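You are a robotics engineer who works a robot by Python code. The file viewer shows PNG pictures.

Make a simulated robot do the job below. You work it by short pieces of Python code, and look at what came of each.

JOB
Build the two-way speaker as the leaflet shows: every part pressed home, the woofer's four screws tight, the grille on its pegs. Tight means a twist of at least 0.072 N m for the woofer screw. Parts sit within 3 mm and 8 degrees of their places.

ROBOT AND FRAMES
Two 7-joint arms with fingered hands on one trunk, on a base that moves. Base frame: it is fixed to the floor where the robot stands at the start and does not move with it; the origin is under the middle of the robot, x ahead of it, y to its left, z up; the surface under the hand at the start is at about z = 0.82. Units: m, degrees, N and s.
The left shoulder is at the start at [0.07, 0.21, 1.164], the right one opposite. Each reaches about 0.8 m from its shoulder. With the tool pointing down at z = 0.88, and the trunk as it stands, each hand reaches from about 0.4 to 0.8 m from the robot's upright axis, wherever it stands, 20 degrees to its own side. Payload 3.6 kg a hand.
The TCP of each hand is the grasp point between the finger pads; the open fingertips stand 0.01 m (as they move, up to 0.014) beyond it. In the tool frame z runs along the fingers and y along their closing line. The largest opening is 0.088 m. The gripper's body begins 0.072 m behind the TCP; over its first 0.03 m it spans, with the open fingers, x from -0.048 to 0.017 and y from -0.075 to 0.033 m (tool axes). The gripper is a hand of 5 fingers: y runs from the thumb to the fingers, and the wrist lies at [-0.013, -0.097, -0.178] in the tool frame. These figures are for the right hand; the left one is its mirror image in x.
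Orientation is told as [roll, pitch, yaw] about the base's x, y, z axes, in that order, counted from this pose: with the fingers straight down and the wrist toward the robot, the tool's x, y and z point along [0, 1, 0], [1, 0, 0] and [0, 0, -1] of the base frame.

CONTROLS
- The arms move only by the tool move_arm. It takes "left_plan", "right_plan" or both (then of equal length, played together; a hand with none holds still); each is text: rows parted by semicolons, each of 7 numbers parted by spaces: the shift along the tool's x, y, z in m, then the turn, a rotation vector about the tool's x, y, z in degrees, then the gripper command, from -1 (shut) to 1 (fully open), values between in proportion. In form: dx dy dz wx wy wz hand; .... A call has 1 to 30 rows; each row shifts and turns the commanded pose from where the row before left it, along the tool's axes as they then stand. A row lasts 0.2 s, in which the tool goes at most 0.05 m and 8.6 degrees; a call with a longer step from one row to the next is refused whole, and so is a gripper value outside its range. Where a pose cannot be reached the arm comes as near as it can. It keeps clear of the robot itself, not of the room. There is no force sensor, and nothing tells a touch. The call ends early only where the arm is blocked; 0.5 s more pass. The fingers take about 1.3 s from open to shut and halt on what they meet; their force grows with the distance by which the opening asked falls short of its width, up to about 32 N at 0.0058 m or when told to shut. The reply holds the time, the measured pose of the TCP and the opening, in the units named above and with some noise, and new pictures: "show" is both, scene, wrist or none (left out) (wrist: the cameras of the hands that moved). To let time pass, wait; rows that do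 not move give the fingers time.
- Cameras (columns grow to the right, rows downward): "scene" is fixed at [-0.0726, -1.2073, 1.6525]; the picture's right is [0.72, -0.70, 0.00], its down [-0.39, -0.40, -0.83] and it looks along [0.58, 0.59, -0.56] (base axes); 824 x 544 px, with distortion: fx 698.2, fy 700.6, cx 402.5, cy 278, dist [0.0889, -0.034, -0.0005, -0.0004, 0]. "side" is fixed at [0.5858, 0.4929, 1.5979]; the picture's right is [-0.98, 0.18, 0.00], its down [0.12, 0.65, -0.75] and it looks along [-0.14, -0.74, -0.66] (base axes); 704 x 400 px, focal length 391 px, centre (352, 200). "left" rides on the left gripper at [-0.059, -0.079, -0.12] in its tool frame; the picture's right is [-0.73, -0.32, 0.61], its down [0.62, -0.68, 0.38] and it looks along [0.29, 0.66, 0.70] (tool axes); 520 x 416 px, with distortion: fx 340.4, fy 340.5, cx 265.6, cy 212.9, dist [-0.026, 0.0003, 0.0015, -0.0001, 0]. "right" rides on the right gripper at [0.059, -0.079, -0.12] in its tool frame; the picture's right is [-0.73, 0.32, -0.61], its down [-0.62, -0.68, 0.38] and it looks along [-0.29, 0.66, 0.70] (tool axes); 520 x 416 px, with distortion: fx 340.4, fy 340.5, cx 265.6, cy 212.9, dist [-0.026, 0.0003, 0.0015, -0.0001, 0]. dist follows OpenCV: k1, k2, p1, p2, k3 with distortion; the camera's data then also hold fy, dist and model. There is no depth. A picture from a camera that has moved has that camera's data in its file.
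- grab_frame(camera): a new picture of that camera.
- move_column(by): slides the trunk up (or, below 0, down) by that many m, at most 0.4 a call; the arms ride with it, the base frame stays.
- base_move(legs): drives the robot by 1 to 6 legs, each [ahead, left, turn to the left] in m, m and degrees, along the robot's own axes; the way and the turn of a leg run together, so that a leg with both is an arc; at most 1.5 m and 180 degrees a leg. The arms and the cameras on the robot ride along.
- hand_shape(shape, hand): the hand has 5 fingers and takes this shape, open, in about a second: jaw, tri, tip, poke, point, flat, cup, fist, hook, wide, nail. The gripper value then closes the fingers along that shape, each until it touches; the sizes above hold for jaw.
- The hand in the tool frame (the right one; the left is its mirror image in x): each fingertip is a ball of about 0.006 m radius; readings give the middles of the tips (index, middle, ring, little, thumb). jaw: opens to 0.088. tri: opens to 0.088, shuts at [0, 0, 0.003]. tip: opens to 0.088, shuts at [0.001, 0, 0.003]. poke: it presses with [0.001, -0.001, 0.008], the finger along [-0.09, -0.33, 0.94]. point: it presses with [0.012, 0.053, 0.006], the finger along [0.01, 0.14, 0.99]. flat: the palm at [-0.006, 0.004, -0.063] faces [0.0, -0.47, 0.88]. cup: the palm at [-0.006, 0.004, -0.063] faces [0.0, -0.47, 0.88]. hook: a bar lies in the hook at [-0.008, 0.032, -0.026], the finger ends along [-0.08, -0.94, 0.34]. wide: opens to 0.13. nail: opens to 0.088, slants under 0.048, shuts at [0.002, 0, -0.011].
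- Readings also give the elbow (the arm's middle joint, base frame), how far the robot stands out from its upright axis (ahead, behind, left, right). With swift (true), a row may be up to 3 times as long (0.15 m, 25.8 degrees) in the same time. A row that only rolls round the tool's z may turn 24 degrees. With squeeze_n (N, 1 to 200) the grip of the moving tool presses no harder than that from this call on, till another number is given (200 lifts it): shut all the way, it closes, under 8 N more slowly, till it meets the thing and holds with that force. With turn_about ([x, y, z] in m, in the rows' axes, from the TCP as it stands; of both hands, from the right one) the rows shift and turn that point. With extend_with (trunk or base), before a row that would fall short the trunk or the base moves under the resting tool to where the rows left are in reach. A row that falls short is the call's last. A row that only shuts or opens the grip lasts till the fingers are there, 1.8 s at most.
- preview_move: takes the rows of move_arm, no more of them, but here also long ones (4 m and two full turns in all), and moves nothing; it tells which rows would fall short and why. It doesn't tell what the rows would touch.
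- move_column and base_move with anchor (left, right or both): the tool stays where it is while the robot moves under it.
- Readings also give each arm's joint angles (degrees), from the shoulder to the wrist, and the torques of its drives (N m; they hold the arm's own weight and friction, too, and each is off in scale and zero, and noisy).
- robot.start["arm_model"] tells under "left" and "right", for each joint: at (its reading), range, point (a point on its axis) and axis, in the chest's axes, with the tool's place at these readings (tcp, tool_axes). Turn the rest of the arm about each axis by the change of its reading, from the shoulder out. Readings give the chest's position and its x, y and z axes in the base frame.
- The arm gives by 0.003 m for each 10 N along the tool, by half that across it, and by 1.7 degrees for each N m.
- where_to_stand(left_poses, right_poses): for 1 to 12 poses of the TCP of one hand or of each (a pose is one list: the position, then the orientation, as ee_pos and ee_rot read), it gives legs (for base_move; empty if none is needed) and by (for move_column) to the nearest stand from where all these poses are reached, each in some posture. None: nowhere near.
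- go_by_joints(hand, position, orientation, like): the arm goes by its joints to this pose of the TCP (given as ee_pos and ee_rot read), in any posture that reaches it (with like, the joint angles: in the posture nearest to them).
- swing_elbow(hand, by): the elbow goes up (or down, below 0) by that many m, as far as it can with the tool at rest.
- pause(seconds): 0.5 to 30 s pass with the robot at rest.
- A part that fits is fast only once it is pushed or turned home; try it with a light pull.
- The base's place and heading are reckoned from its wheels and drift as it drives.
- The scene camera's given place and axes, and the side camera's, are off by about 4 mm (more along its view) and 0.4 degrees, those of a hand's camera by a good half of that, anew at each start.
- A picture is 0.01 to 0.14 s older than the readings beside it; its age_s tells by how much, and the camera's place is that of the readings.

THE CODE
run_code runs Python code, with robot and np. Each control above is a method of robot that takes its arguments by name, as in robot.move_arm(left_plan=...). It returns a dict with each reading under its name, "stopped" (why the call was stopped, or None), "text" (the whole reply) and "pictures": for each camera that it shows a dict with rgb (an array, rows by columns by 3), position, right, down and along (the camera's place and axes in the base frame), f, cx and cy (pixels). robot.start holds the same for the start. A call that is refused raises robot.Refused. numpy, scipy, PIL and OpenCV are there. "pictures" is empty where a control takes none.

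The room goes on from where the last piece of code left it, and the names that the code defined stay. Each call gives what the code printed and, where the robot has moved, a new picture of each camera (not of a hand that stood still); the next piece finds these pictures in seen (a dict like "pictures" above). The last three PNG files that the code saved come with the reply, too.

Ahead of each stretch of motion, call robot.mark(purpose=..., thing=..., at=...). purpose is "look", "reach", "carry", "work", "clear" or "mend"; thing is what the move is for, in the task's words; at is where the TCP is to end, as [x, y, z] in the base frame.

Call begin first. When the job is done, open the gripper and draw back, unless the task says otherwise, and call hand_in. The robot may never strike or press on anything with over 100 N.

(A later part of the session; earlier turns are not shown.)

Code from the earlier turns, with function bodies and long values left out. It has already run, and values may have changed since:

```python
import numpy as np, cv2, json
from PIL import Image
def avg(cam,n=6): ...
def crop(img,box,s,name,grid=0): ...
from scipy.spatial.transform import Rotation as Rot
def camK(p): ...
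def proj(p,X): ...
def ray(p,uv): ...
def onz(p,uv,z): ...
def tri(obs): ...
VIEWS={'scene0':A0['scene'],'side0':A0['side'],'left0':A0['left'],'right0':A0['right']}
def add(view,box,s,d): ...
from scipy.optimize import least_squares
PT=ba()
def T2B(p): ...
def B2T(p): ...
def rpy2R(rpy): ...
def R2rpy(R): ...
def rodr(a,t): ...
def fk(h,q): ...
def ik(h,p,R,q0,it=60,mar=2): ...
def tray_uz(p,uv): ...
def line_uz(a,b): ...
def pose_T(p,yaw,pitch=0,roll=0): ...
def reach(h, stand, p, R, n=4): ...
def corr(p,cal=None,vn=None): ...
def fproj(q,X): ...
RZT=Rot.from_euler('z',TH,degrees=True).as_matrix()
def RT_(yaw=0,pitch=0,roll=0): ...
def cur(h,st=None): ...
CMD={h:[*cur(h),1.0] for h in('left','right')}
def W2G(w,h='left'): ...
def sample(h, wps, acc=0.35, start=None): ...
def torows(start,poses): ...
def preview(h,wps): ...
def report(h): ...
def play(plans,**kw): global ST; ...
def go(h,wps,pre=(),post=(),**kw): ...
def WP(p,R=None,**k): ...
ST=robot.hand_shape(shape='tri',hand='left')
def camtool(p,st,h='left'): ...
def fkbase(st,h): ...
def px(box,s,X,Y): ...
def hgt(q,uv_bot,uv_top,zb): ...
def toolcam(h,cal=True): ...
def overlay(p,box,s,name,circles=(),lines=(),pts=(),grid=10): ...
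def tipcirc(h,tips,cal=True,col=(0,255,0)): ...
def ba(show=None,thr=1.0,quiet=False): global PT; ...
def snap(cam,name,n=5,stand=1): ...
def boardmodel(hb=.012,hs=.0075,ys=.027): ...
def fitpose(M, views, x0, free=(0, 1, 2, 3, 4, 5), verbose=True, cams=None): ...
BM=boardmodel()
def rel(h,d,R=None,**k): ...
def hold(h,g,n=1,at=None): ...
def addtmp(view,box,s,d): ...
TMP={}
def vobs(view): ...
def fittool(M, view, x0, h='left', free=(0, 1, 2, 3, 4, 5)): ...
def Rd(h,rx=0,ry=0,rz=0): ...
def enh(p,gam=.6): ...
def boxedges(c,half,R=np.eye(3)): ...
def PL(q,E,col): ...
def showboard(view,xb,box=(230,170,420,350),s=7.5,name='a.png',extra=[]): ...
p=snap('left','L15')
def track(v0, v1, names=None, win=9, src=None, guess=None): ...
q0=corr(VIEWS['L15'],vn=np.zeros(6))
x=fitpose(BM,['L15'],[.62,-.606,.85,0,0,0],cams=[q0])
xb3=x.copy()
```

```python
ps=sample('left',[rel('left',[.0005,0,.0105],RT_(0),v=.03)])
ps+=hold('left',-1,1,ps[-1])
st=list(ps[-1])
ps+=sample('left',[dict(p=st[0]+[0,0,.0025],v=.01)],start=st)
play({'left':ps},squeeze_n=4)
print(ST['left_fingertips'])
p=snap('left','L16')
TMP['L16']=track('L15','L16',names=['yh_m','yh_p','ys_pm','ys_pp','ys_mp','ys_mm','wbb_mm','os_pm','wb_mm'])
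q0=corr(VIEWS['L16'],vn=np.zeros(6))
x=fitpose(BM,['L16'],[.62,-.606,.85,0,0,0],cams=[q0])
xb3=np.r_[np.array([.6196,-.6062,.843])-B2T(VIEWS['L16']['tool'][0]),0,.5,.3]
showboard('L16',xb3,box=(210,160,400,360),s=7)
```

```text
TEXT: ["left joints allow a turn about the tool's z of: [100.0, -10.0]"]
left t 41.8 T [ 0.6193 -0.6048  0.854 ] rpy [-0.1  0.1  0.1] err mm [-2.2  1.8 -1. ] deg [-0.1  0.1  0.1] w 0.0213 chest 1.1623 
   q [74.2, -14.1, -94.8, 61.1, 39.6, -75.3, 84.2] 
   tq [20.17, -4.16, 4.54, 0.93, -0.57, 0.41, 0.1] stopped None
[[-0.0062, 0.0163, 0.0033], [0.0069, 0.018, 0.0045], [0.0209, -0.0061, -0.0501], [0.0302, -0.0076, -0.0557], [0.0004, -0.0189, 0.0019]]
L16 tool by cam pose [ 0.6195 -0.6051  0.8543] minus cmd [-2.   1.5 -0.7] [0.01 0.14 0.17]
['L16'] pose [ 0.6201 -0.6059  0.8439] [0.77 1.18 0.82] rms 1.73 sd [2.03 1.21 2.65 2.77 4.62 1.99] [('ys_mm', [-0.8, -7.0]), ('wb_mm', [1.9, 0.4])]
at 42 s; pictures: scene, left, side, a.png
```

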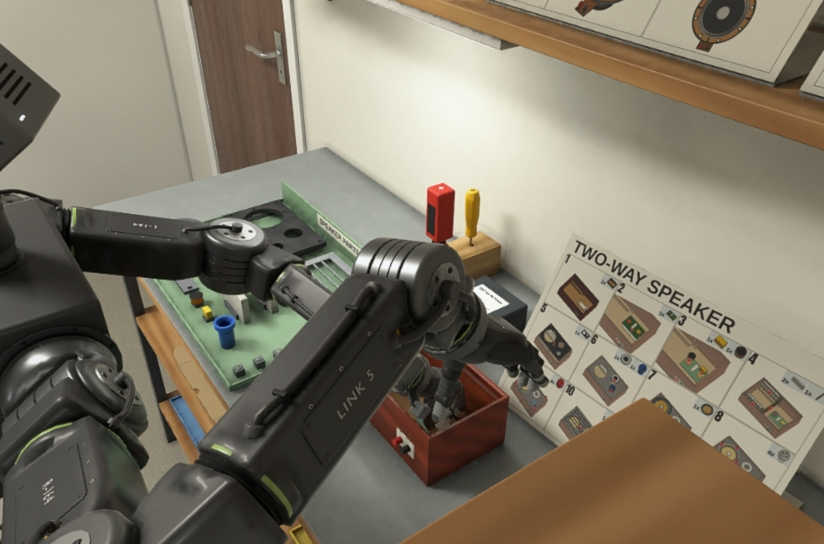

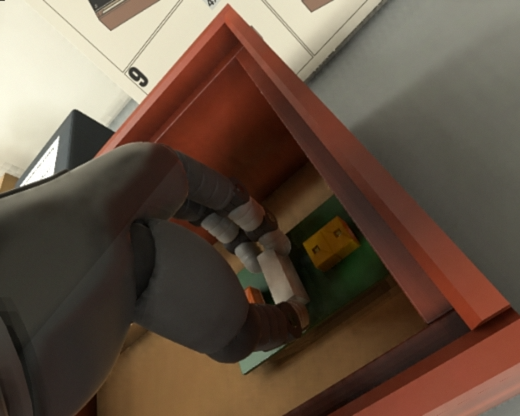

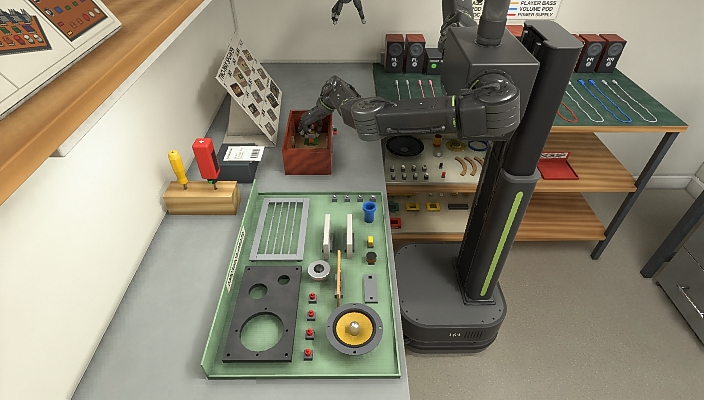

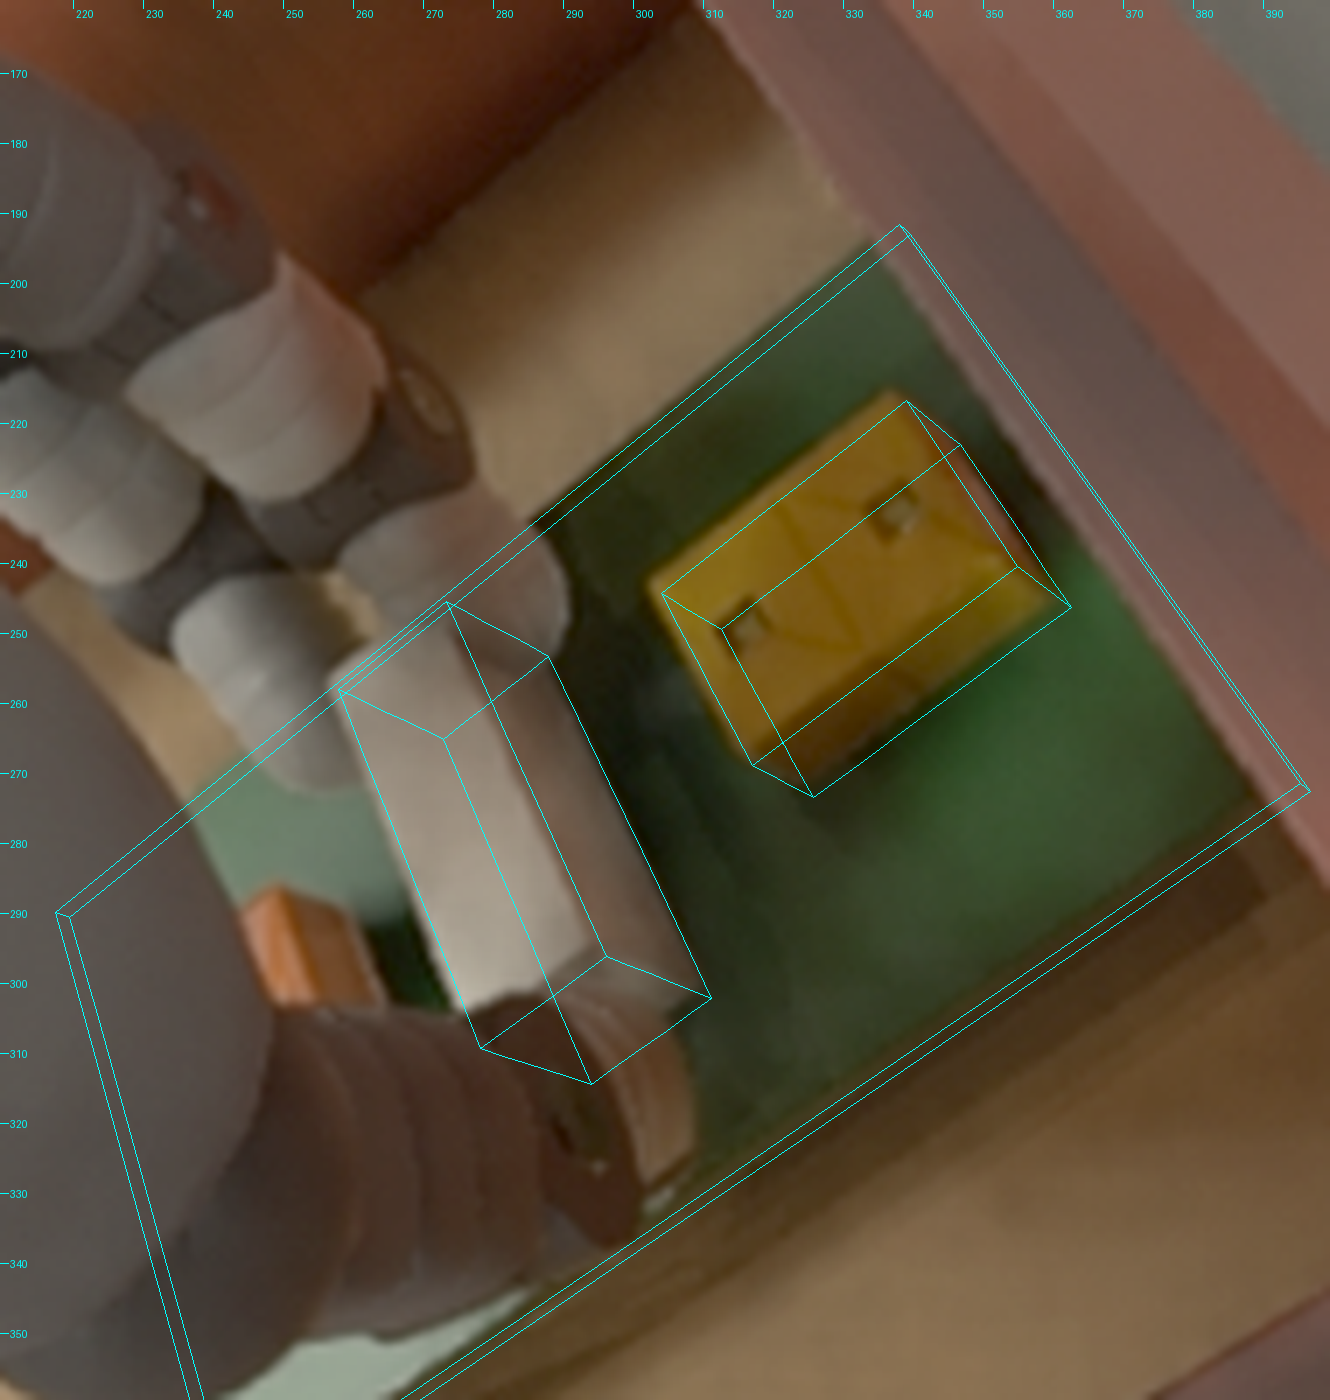

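```python
robot.mark(purpose='reach',thing='capacitor',at=T2B([.432,-.109,.845]).round(3).tolist())
print(B2T(PT['cap']),B2T(PT['coil']))
OFF=np.array([-.0018,.0004,.001])   # true minus commanded, table frame
def WT(p,R=None,**k): return WP(np.array(p)-OFF,R,**k)
g1=W2G(.036)
RL=RT_(0,0,-12)
wps=[rel('left',[0,0,.02],v=.1,b=.005),WT([.615,-.598,.96],RT_(0),b=.04),WT([.47,-.2,.955],RT_(0,0,-8),b=.06),WT([.432,-.109,.895],RL,g=W2G(.026))]
st=[CMD['left'][0],CMD['left'][1],g1]
ps=sample('left',wps,start=st)
r=robot.preview_move(left_plan=torows(CMD['left'],ps)); print(len(ps),r['text'])
```

```text
[ 0.4315 -0.1089  0.8489] [ 0.4309 -0.0537  0.8478]
18 left hand would fall short: row 14 (row 14: joint 4 at its end (1 is at the shoulder); short by 0.033 m and 1.0 degrees; another posture of the arm reaches the last pose; with extend_with the robot looks for a place from which the rows are in reach)
left fingertips at the last pose, as now bent (base frame): [[0.422, -0.191, 0.893], [0.426, -0.178, 0.889], [0.406, -0.149, 0.939], [0.407, -0.138, 0.941], [0.389, -0.178, 0.892]]
at 42 s; pictures: scene, side
```

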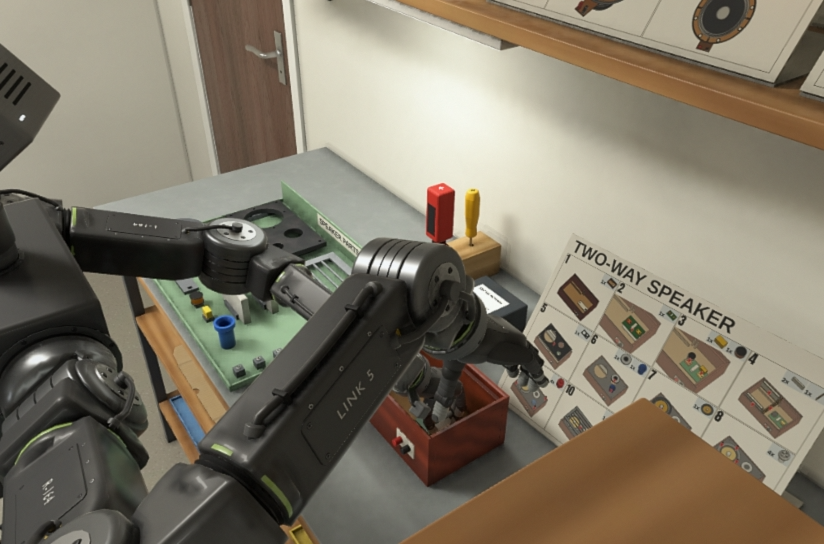

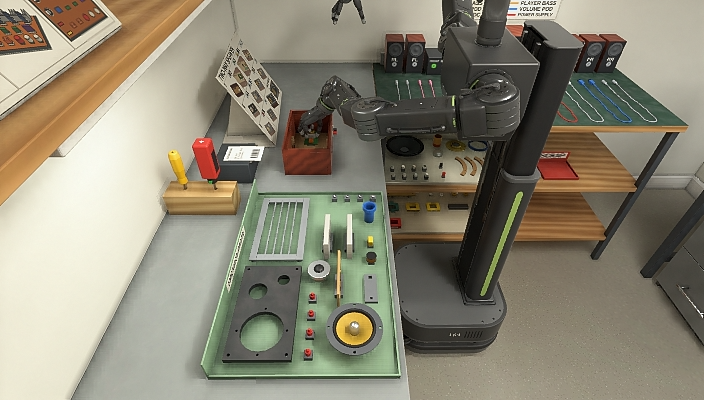

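```python
def planOK(h,ps):
    k=max(1,int(np.ceil(len(ps)/29))); sub=ps if len(ps)<=30 else ps[k-1::k]+[ps[-1]]
    r=robot.preview_move(**{h+'_plan':torows(CMD[h],sub)}); ok='every row is in reach' in r['text']
    if not ok: print(len(ps),'rows',r['text'].split('\n')[0])
    return ok
wps=[rel('left',[0,0,.02],v=.1,b=.005),WT([.615,-.598,.96],RT_(0),b=.04),WT([.545,-.24,.95],RT_(0,0,-10),b=.1),WT([.455,-.10,.92],RL,g=W2G(.026),b=.02),WT([.432,-.109,.895],RL)]
ps=hold('left',g1,1)+sample('left',wps,start=st)
if planOK('left',ps):
    play({'left':ps},squeeze_n=15)
    print(ST['left_fingertips'])
    p=snap('left','L17'); s=snap('scene','S17')
    crop(p,(220,160,460,380),6,'a.png',10)
    crop(enh(s,.8),(380,370,480,460),10,'b.png',10)
```

```text
TEXT: ["left joints allow a turn about the tool's z of: [150.0, -30.0]"]
left t 47.6 T [ 0.4325 -0.1066  0.8943] rpy [-12.    0.2  -0.2] err mm [-1.3  2.8  0.3] deg [ 0.   0.2 -0.2] w 0.0255 chest 1.1661 
   q [103.4, 105.6, -125.4, 138.6, 51.9, -42.9, 49.2] 
   tq [4.49, -3.39, 3.57, 1.38, -0.24, 0.54, 0.13] stopped None
[[-0.0072, 0.0189, 0.003], [0.0075, 0.0186, 0.0031], [0.021, -0.0065, -0.0475], [0.0301, -0.0074, -0.0515], [0.0004, -0.0202, 0.0026]]
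L17 tool by cam pose [ 0.4314 -0.1086  0.8948] minus cmd [-2.4  0.8  0.8] [ 0.16  0.21 -0.25]
at 48 s; pictures: scene, left, side, a.png, b.png
```

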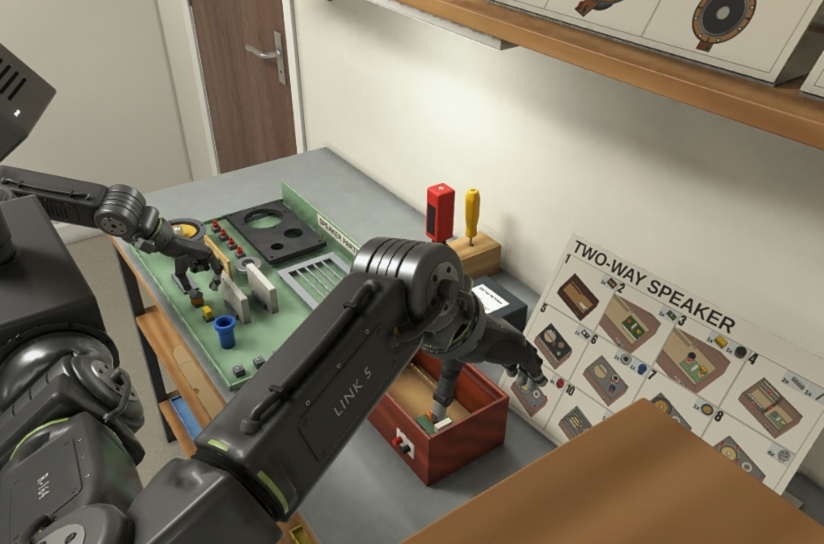

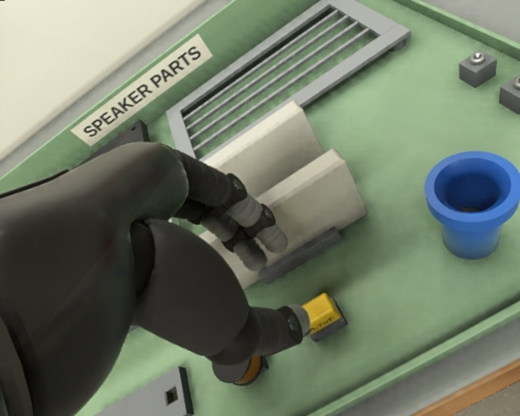

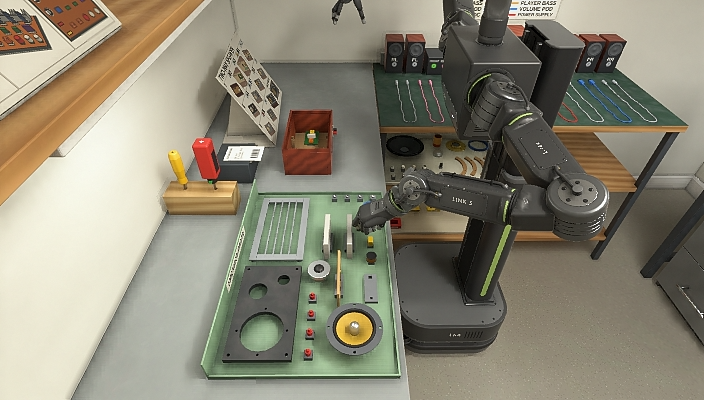

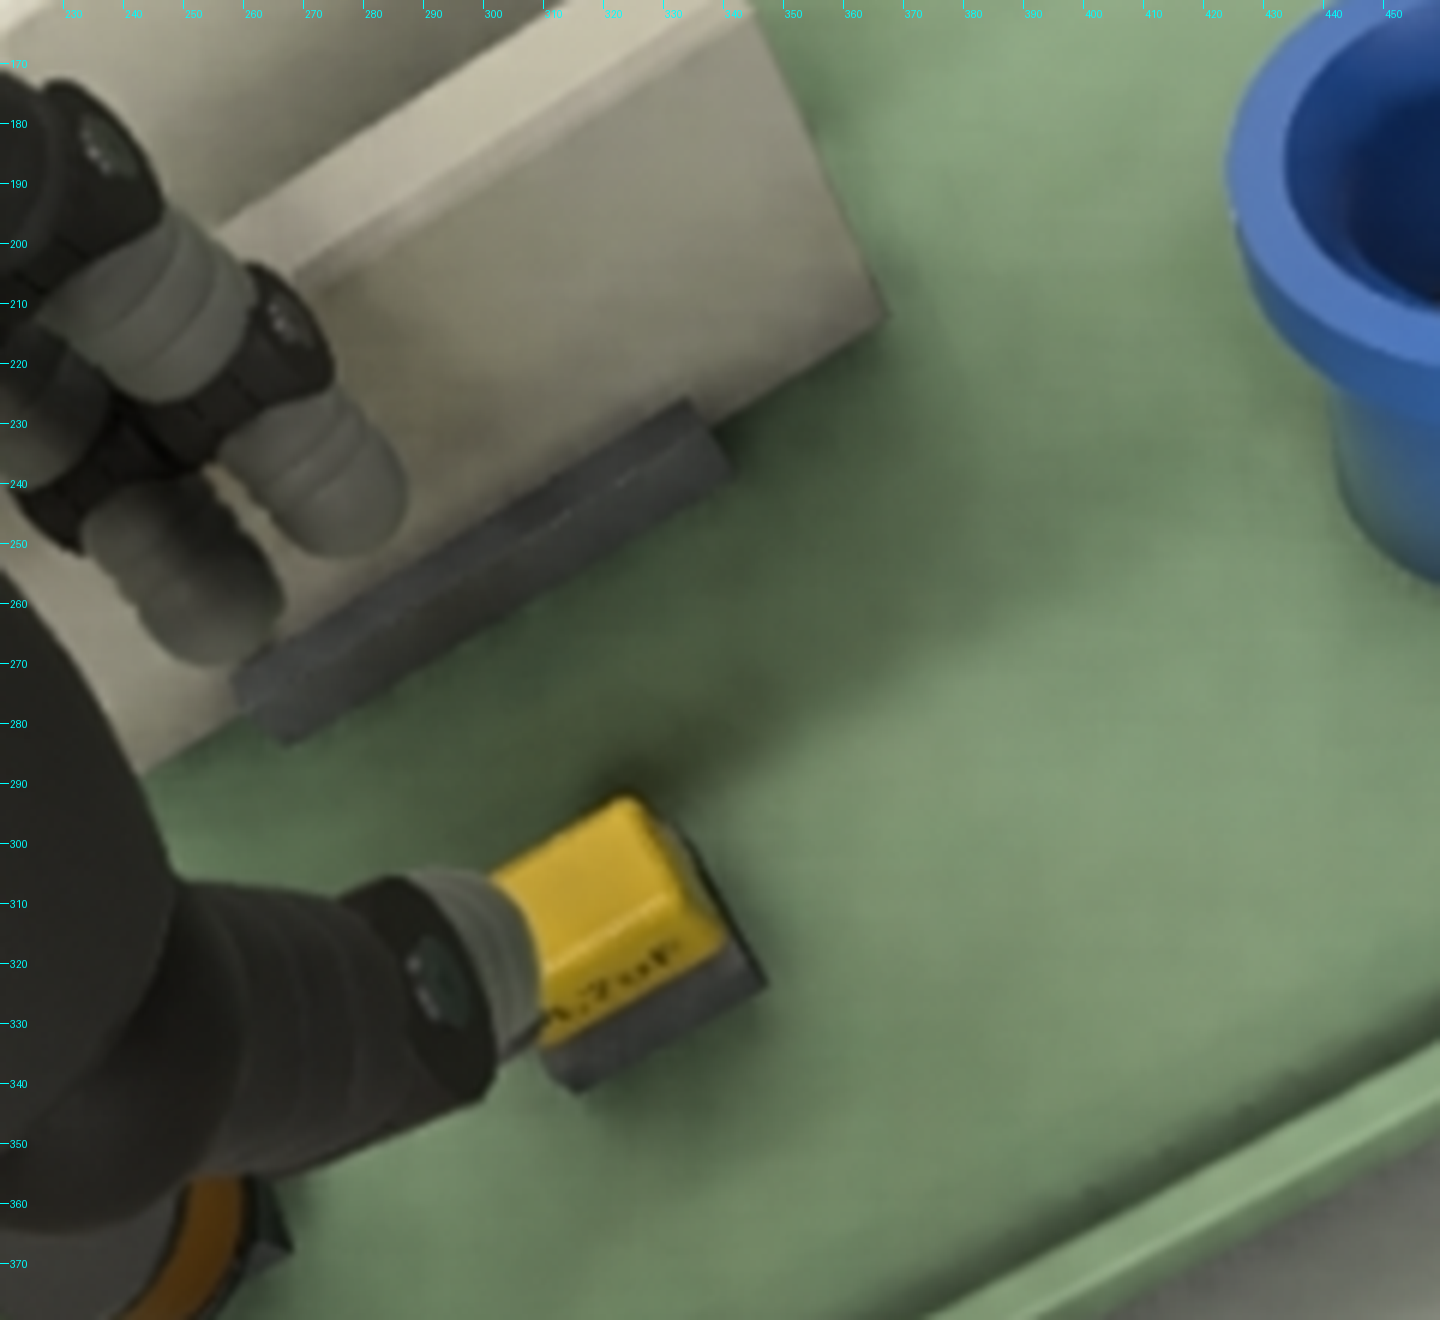

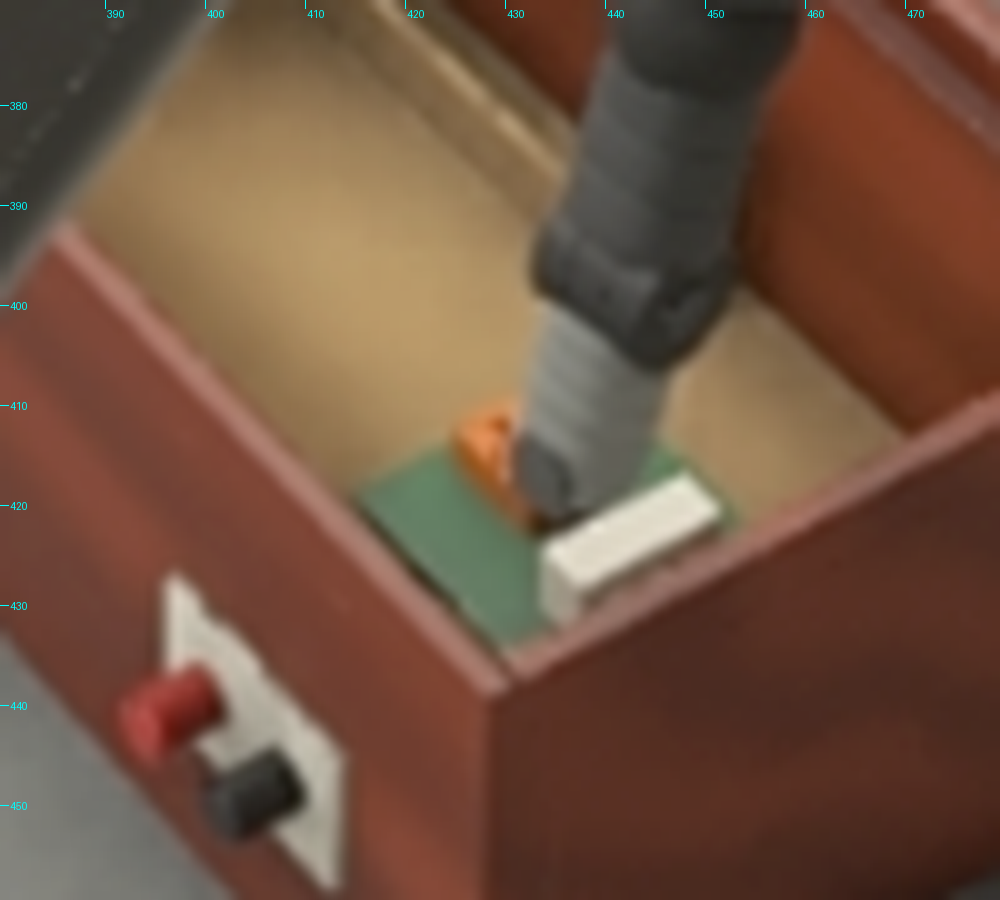

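```python
add('L17',(220,160),6,dict(cap_pm=(629,790),cap_mm=(676,895),capb_mm=(730,941),capb_mp=(536,1051)))
add('scene0',(155,245),8.5,dict(cap_mp=(397,523),cap_pp=(444,512),cap_pm=(485,558),cap_mm=(437,572),capb_mm=(446,625),capb_pm=(491,611)))
add('side0',(195,185),6.5,dict(cap_pm=(1122,333),cap_mm=(1158,333),cap_pp=(1123,368),cap_mp=(1160,368),capb_mp=(1157,396),capb_pp=(1122,396)))
crop(VIEWS['L17'],(420,20,520,270),5,'a.png',10)
crop(VIEWS['L17'],(150,0,430,200),5,'b.png',10)
ba(show=['cap'],quiet=True)
q=corr(VIEWS['L17'])
overlay(VIEWS['L17'],(280,275,360,355),14,'c.png',lines=PL(q,boxedges([.4318,-.1088,.8405],np.array([.006,.010,.008])),(0,255,255)))
```

```text
vn L7 [-0.2  0.4  0.2] [0.03 0.01 0.01]
 vn L8 [-0.  -0.2  0.1] [-0.01  0.    0.  ]
 vn L17 [-0.4 -0.5  0.2] [-0.03  0.02  0.  ]
c_mp [ 0.5426 -0.4201  0.9214] [('side0', [-1.1, -0.2])]
cap [ 0.4311 -0.1089  0.8489] []
cap_mm [ 0.4259 -0.1189  0.8489] []
cap_mp [ 0.4249 -0.0986  0.8503] []
cap_pm [ 0.4371 -0.1194  0.848 ] []
cap_pp [ 0.4366 -0.0991  0.8492] []
capb_mm [ 0.4255 -0.1195  0.8342] []
capb_mp [ 0.4254 -0.0982  0.8344] []
rib0 [ 0.6666 -0.4294  0.8458] [('scene0', [1.3, -0.1])]
at 48 s; pictures: a.png, b.png, c.png
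```

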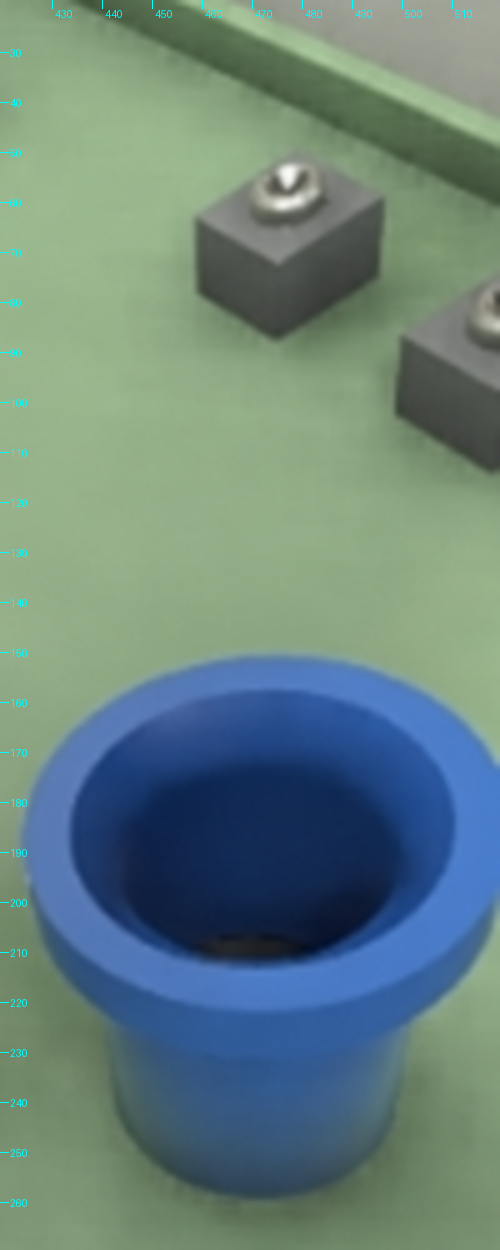

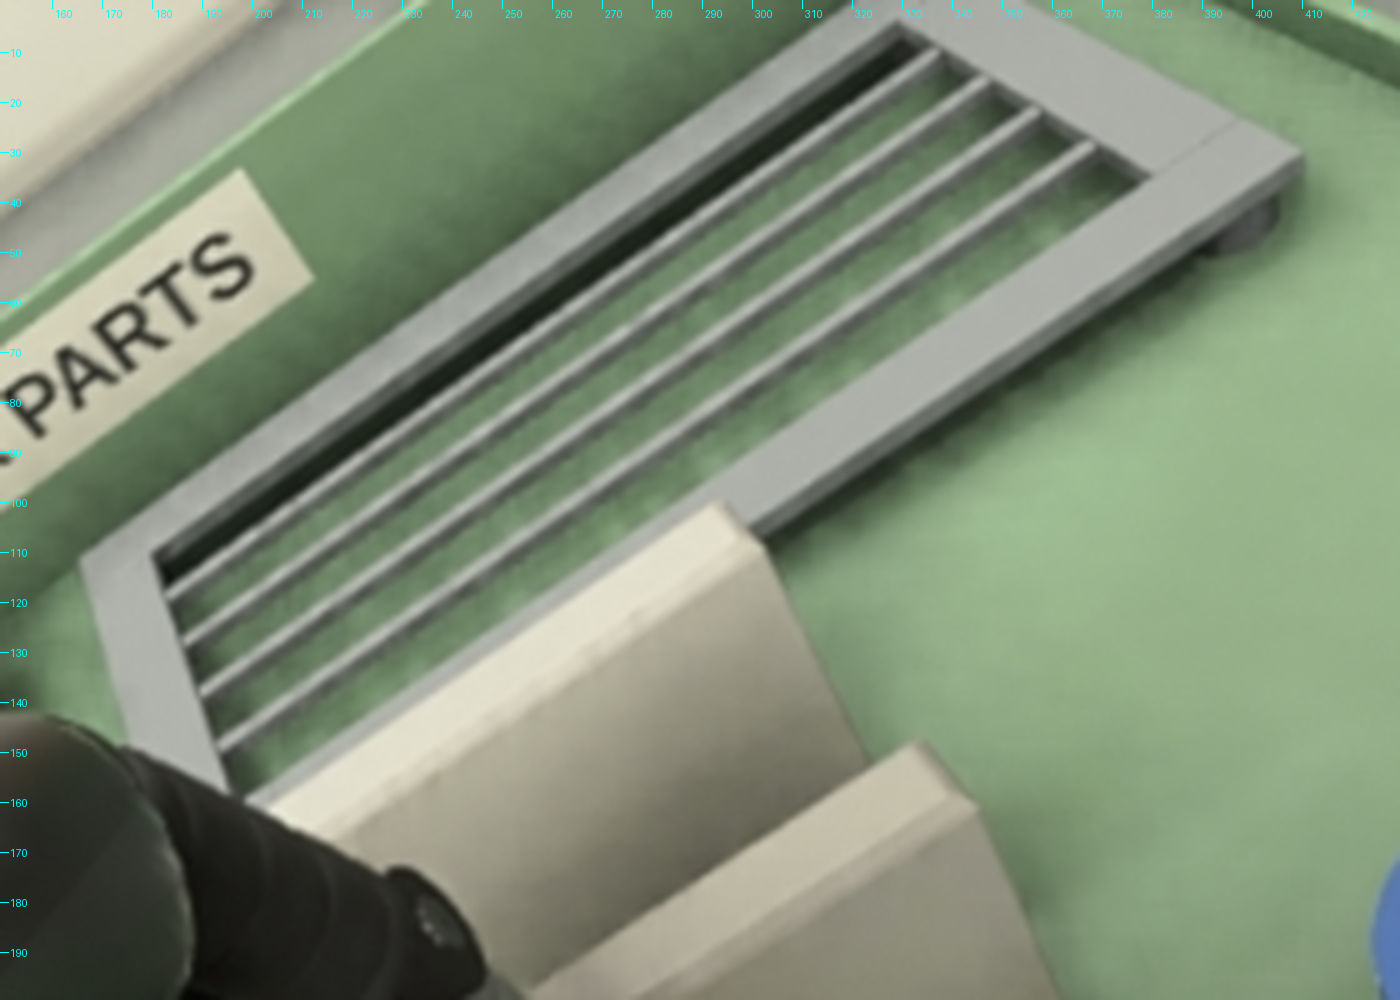

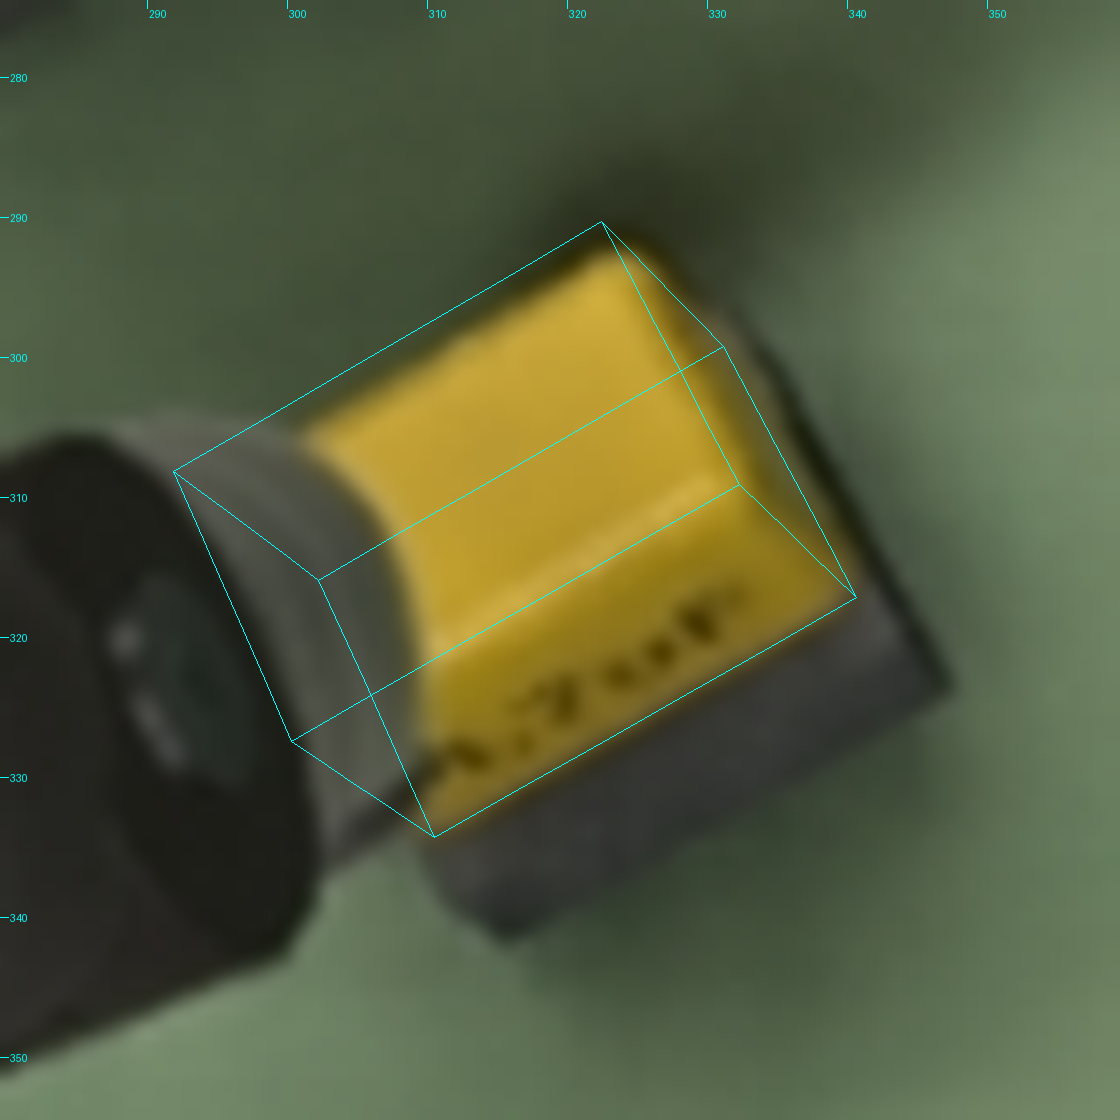

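```python
def truepos(view):
    p=VIEWS[view]; 
    return (B2T(p['tool'][0])+ (B2T(p['ee'][0])-[0.0003,.0016,-.0003]))/2
print(truepos('L17'))
d=np.array([.4316,-.1083,.8455])-truepos('L17')
go('left',[rel('left',[d[0],d[1],-.02],v=.08,b=.005),rel('left',d,v=.06)])
print(ST['left_fingertips'])
p=snap('left','L18')
q=corr(VIEWS['L18'],vn=np.zeros(6))
overlay(VIEWS['L18'],(230,220,340,340),11,'a.png',lines=PL(q,boxedges([.4313,-.1089,.8410],np.array([.006,.010,.0075])),(0,255,255)))
```

```text
[ 0.4318 -0.1084  0.8947]
TEXT: ["left joints allow a turn about the tool's z of: [10.0, -110.0]"]
left t 49.0 T [ 0.4315 -0.1071  0.8441] rpy [-12.    0.2  -0.2] err mm [-2.1  2.2 -0.7] deg [ 0.   0.2 -0.2] w 0.0255 chest 1.1656 
   q [95.8, 99.7, -130.4, 134.0, 36.3, -33.7, 62.1] 
   tq [4.27, -1.99, 3.34, 1.3, -0.26, 0.49, 0.12] stopped None
[[-0.0072, 0.0189, 0.003], [0.0075, 0.0186, 0.0031], [0.021, -0.0065, -0.0475], [0.0301, -0.0074, -0.0515], [0.0004, -0.0202, 0.0026]]
L18 tool by cam pose [ 0.4322 -0.1083  0.8451] minus cmd [-1.4  1.   0.2] [ 0.22  0.16 -0.19]
at 49 s; pictures: scene, left, side, a.png
```

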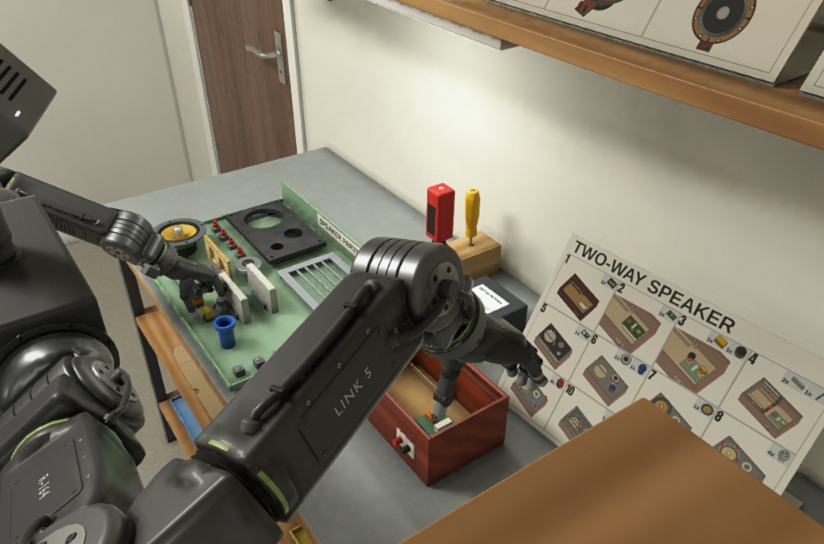

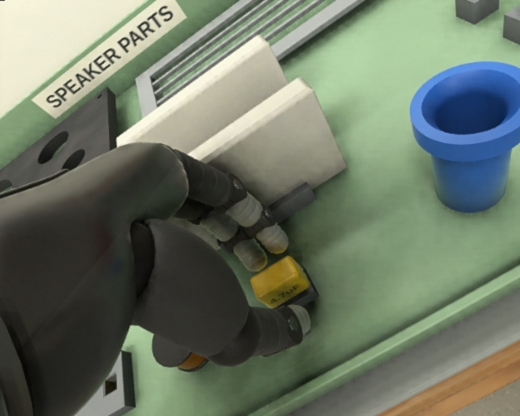

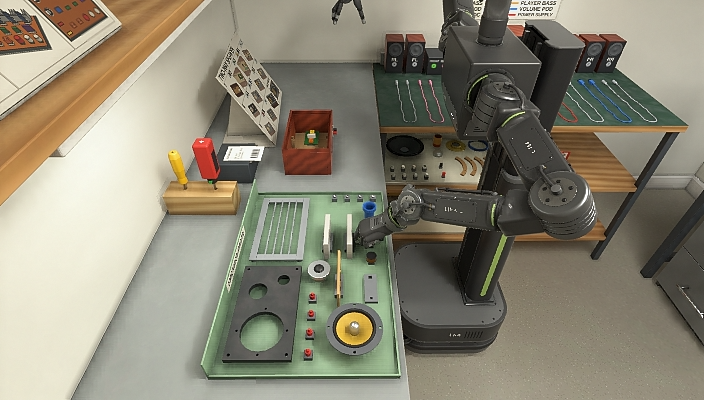

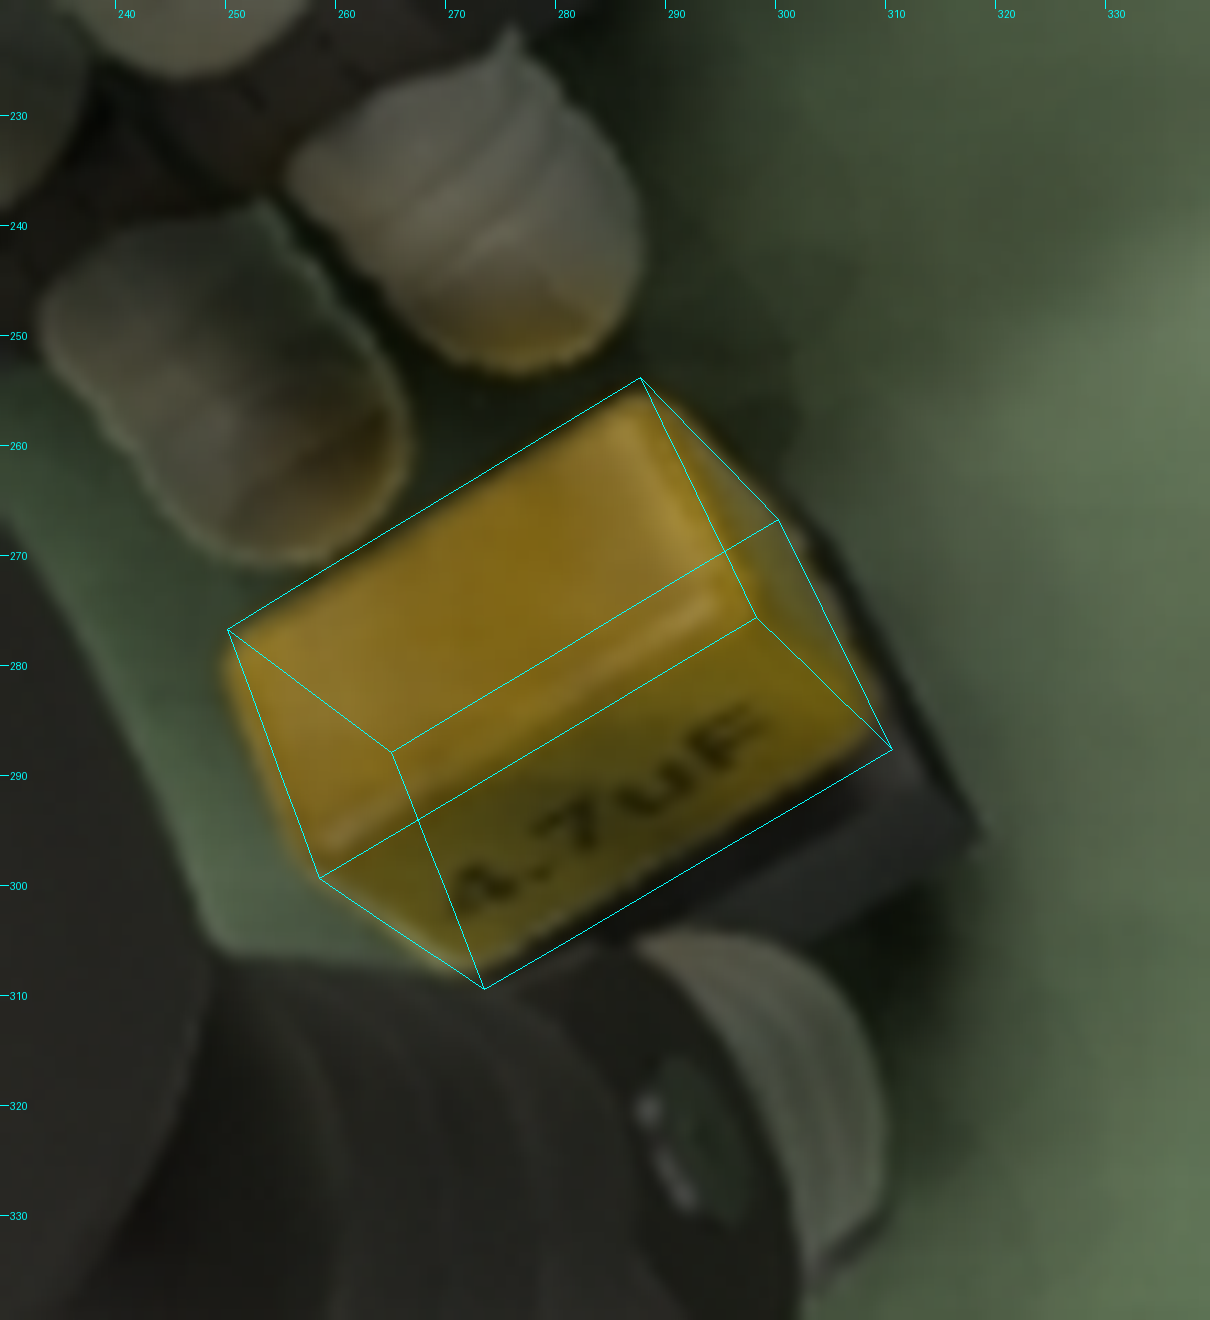

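```python
from scipy.spatial import ConvexHull
from scipy.ndimage import map_coordinates
def sph(n=60):
    i=np.arange(n)+.5; ph=np.arccos(1-2*i/n); th=np.pi*(1+5**.5)*i
    return np.c_[np.cos(th)*np.sin(ph),np.sin(th)*np.sin(ph),np.cos(ph)]
SPH=sph(300)
def rbox(half,r):
    h=np.array(half)-r
    return np.sign(SPH)*h+SPH*r
def cyl(r,z0,z1,n=90,r1=None):
    a=np.linspace(0,2*np.pi,n,endpoint=False); r1=r if r1 is None else r1
    return np.r_[np.c_[r*np.cos(a),r*np.sin(a),np.full(n,z0)],np.c_[r1*np.cos(a),r1*np.sin(a),np.full(n,z1)]]
def posed(P,x): return P@Rot.from_rotvec(x[3:6],degrees=True).as_matrix().T+x[:3]
def hull2(q,P):
    uv=fproj(q,T2B(P)); return uv[ConvexHull(uv).vertices]
def hulldist(H,pts):
    e=np.roll(H,-1,0)-H; n=np.c_[e[:,1],-e[:,0]]; n/=np.linalg.norm(n,axis=1,keepdims=True)+1e-12
    return ((pts[:,None,:]-H[None])*n[None]).sum(2).max(1)
def edgesnap(img,H,feat,rng_=3.,step=1.5,arcs=None,thr=3):
    # points along hull H moved to the steepest fall (outward) of feat; arcs: list of (a0,a1) deg about the centre, picture axes
    F=feat(img.astype(np.float32)); C=H.mean(0); out=[]
    Hc=np.vstack([H,H[:1]]); s=np.r_[0,np.cumsum(np.linalg.norm(np.diff(Hc,axis=0),axis=1))]
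    ss=np.arange(0,s[-1],step); f=lambda t:np.c_[np.interp(t%s[-1],s,Hc[:,0]),np.interp(t%s[-1],s,Hc[:,1])]
    P=f(ss); T=f(ss+1)-f(ss-1); N=np.c_[T[:,1],-T[:,0]]; N/=np.linalg.norm(N,axis=1,keepdims=True)
    t=np.arange(-rng_-1,rng_+1.01,.1)
    for p,n in zip(P,N):
        a=np.degrees(np.arctan2(*(p-C)[::-1]))%360
        if arcs is not None and not any((a-a0)%360<=(a1-a0)%360 for a0,a1 in arcs): continue
        pr=np.mean([map_coordinates(F,[p[1]+n[1]*t+k*n[0],p[0]+n[0]*t-k*n[1]],order=3 if False else 1,mode='nearest') for k in(-.7,0,.7)],0)
        g=pr[:-20]-pr[20:]; i=g.argmax()
        if g[i]<thr or i in(0,len(g)-1): continue
        lo,hi=max(0,i-10),min(len(g),i+11); w=np.clip(g[lo:hi]-.6*g[i],0,None)
        out.append(p+n*(t[10:-10][lo:hi]@w/w.sum()))
    return np.array(out)
def silfit(items,x0,free,scale=None,it=3,name=None,prior=None):
    # items: (view,cam,shape(x)->points in table frame,feat,arcs)
    x=np.array(x0,float); sc=np.array([.001]*3+[1]*3+[.001]*(len(x)-6))
    for k in range(it):
        E=[edgesnap(VIEWS[v]['rgb'],hull2(q,sh(x)),ft,rng_=3.5 if k==0 else 2.,arcs=ar) for v,q,sh,ft,ar in items]
        def f(y):
            z=x.copy(); z[list(free)]=y
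            r=[hulldist(hull2(q,sh(z)),e) for (v,q,sh,ft,ar),e in zip(items,E) if len(e)]
            if prior is not None: r.append(np.array([(z[i]-m)/s_ for i,(m,s_) in prior.items()])*.6)
            return np.concatenate(r)
        s=least_squares(f,x[list(free)],x_scale=sc[list(free)],loss='soft_l1',f_scale=.4,diff_step=None); x[list(free)]=s.x
    r=f(s.x)
    try: sd_=np.sqrt(np.diag(np.linalg.inv(s.jac.T@s.jac)))*.6/sc[list(free)]
    except Exception: sd_=0
    print('fit',np.round(x[:3],4),np.round(x[3:6],1),np.round(x[6:],4),'n',len(r),'med',np.median(np.abs(r)).round(2),'sd',np.round(sd_,2))
    if name:
        ims=[]
        for (v,q,sh,ft,ar),e in zip(items,E):
            H=hull2(q,sh(x)); c=H.mean(0); w=int(np.abs(H-c).max()+14); b=(int(c[0])-w,int(c[1])-w,int(c[0])+w,int(c[1])+w)
            overlay(enh(VIEWS[v],.7),b,700/(2*w),'t.png',lines=[(np.vstack([H,H[:1]]),(0,255,255))],circles=[(u,.15,(255,0,0)) for u in e]); ims.append(np.array(Image.open('t.png').resize((700,700))))
        import os; os.remove('t.png')
        while len(ims)>2 and len(ims)%2: ims.append(ims[0]*0)
        Image.fromarray(np.hstack(ims) if len(ims)<=2 else np.vstack([np.hstack(ims[i:i+2]) for i in range(0,len(ims),2)])).save(name)
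    return x
def relcam(view,h='left'):
    # the hand camera with the TCP at the origin, turned as commanded
    Rt=VIEWS[view]['cmd'][1]; Rt=Rot.from_rotvec(RZT@np.radians([.2,.05,-.05])).as_matrix()@Rt if h=='left' else Rt
    q=dict(toolcam(h)); K,d,Rc,c=camK(q); q['position']=Rt@c; q['right'],q['down'],q['along']=Rc@Rt.T
    return q
def atcam(view,pos,h='left'):
    q=relcam(view,h); q['position']=q['position']+T2B(pos); return q
yel=lambda a:(a[...,0]+a[...,1]*.3-1.3*a[...,2])
capsh=lambda x:posed(rbox([x[6],x[7],x[8]],.0013),x)
t18=(truepos('L18')+truepos('L17')+B2T(VIEWS['L18']['cmd'][0]-VIEWS['L17']['cmd'][0]))/2; t17=t18-B2T(VIEWS['L18']['cmd'][0]-VIEWS['L17']['cmd'][0])
xc=silfit([('L17',atcam('L17',t17),capsh,yel,[(230,110)]),('L18',atcam('L18',t18),capsh,yel,[(115,100)])],[.4313,-.1089,.841,0,0,0,.006,.010,.0075],free=(0,1,2,5,6,7,8),name='a.png',prior={2:(.841,.001),8:(.0075,.0007)})
print('rel',xc[:3]-t18)
robot.mark(purpose='carry',thing='capacitor',at=T2B([.621,-.632,.863]).round(3).tolist())
ps=hold('left',-1,1); st=list(ps[-1])
play({'left':ps},squeeze_n=10)
print(ST['left_fingertips'])
p=snap('left','L19')
overlay(enh(p,.8),(230,220,340,340),11,'b.png',lines=[(hull2(atcam('L19',t18),capsh(xc)),(0,255,255))])
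```

```text
fit [ 0.4291 -0.1094  0.8442] [0. 0. 1.] [0.0056 0.0103 0.0076] n 153 med 0.17 sd [0.27 0.13 0.5  0.4  0.1  0.06 0.19]
rel [-0.0025 -0.001  -0.0009]
TEXT: ["left joints allow a turn about the tool's z of: [10.0, -110.0]"]
left t 50.6 T [ 0.4317 -0.1072  0.8442] rpy [-12.    0.2  -0.2] err mm [-1.9  2.  -0.6] deg [ 0.   0.2 -0.2] w 0.0085 chest 1.1656 
   q [95.8, 99.7, -130.4, 134.0, 36.3, -33.8, 62.1] 
   tq [4.9, -1.75, 3.43, 1.41, -0.1, 0.33, 0.06] stopped None
[[-0.0066, 0.0096, 0.003], [0.0085, 0.0092, 0.0032], [0.0216, -0.0068, -0.0513], [0.0297, -0.0066, -0.055], [0.0004, -0.0102, 0.0019]]
L19 tool by cam pose [ 0.4325 -0.1084  0.8453] minus cmd [-1.1  0.9  0.5] [ 0.24  0.16 -0.19]
at 51 s; pictures: scene, left, side, a.png, b.png
```

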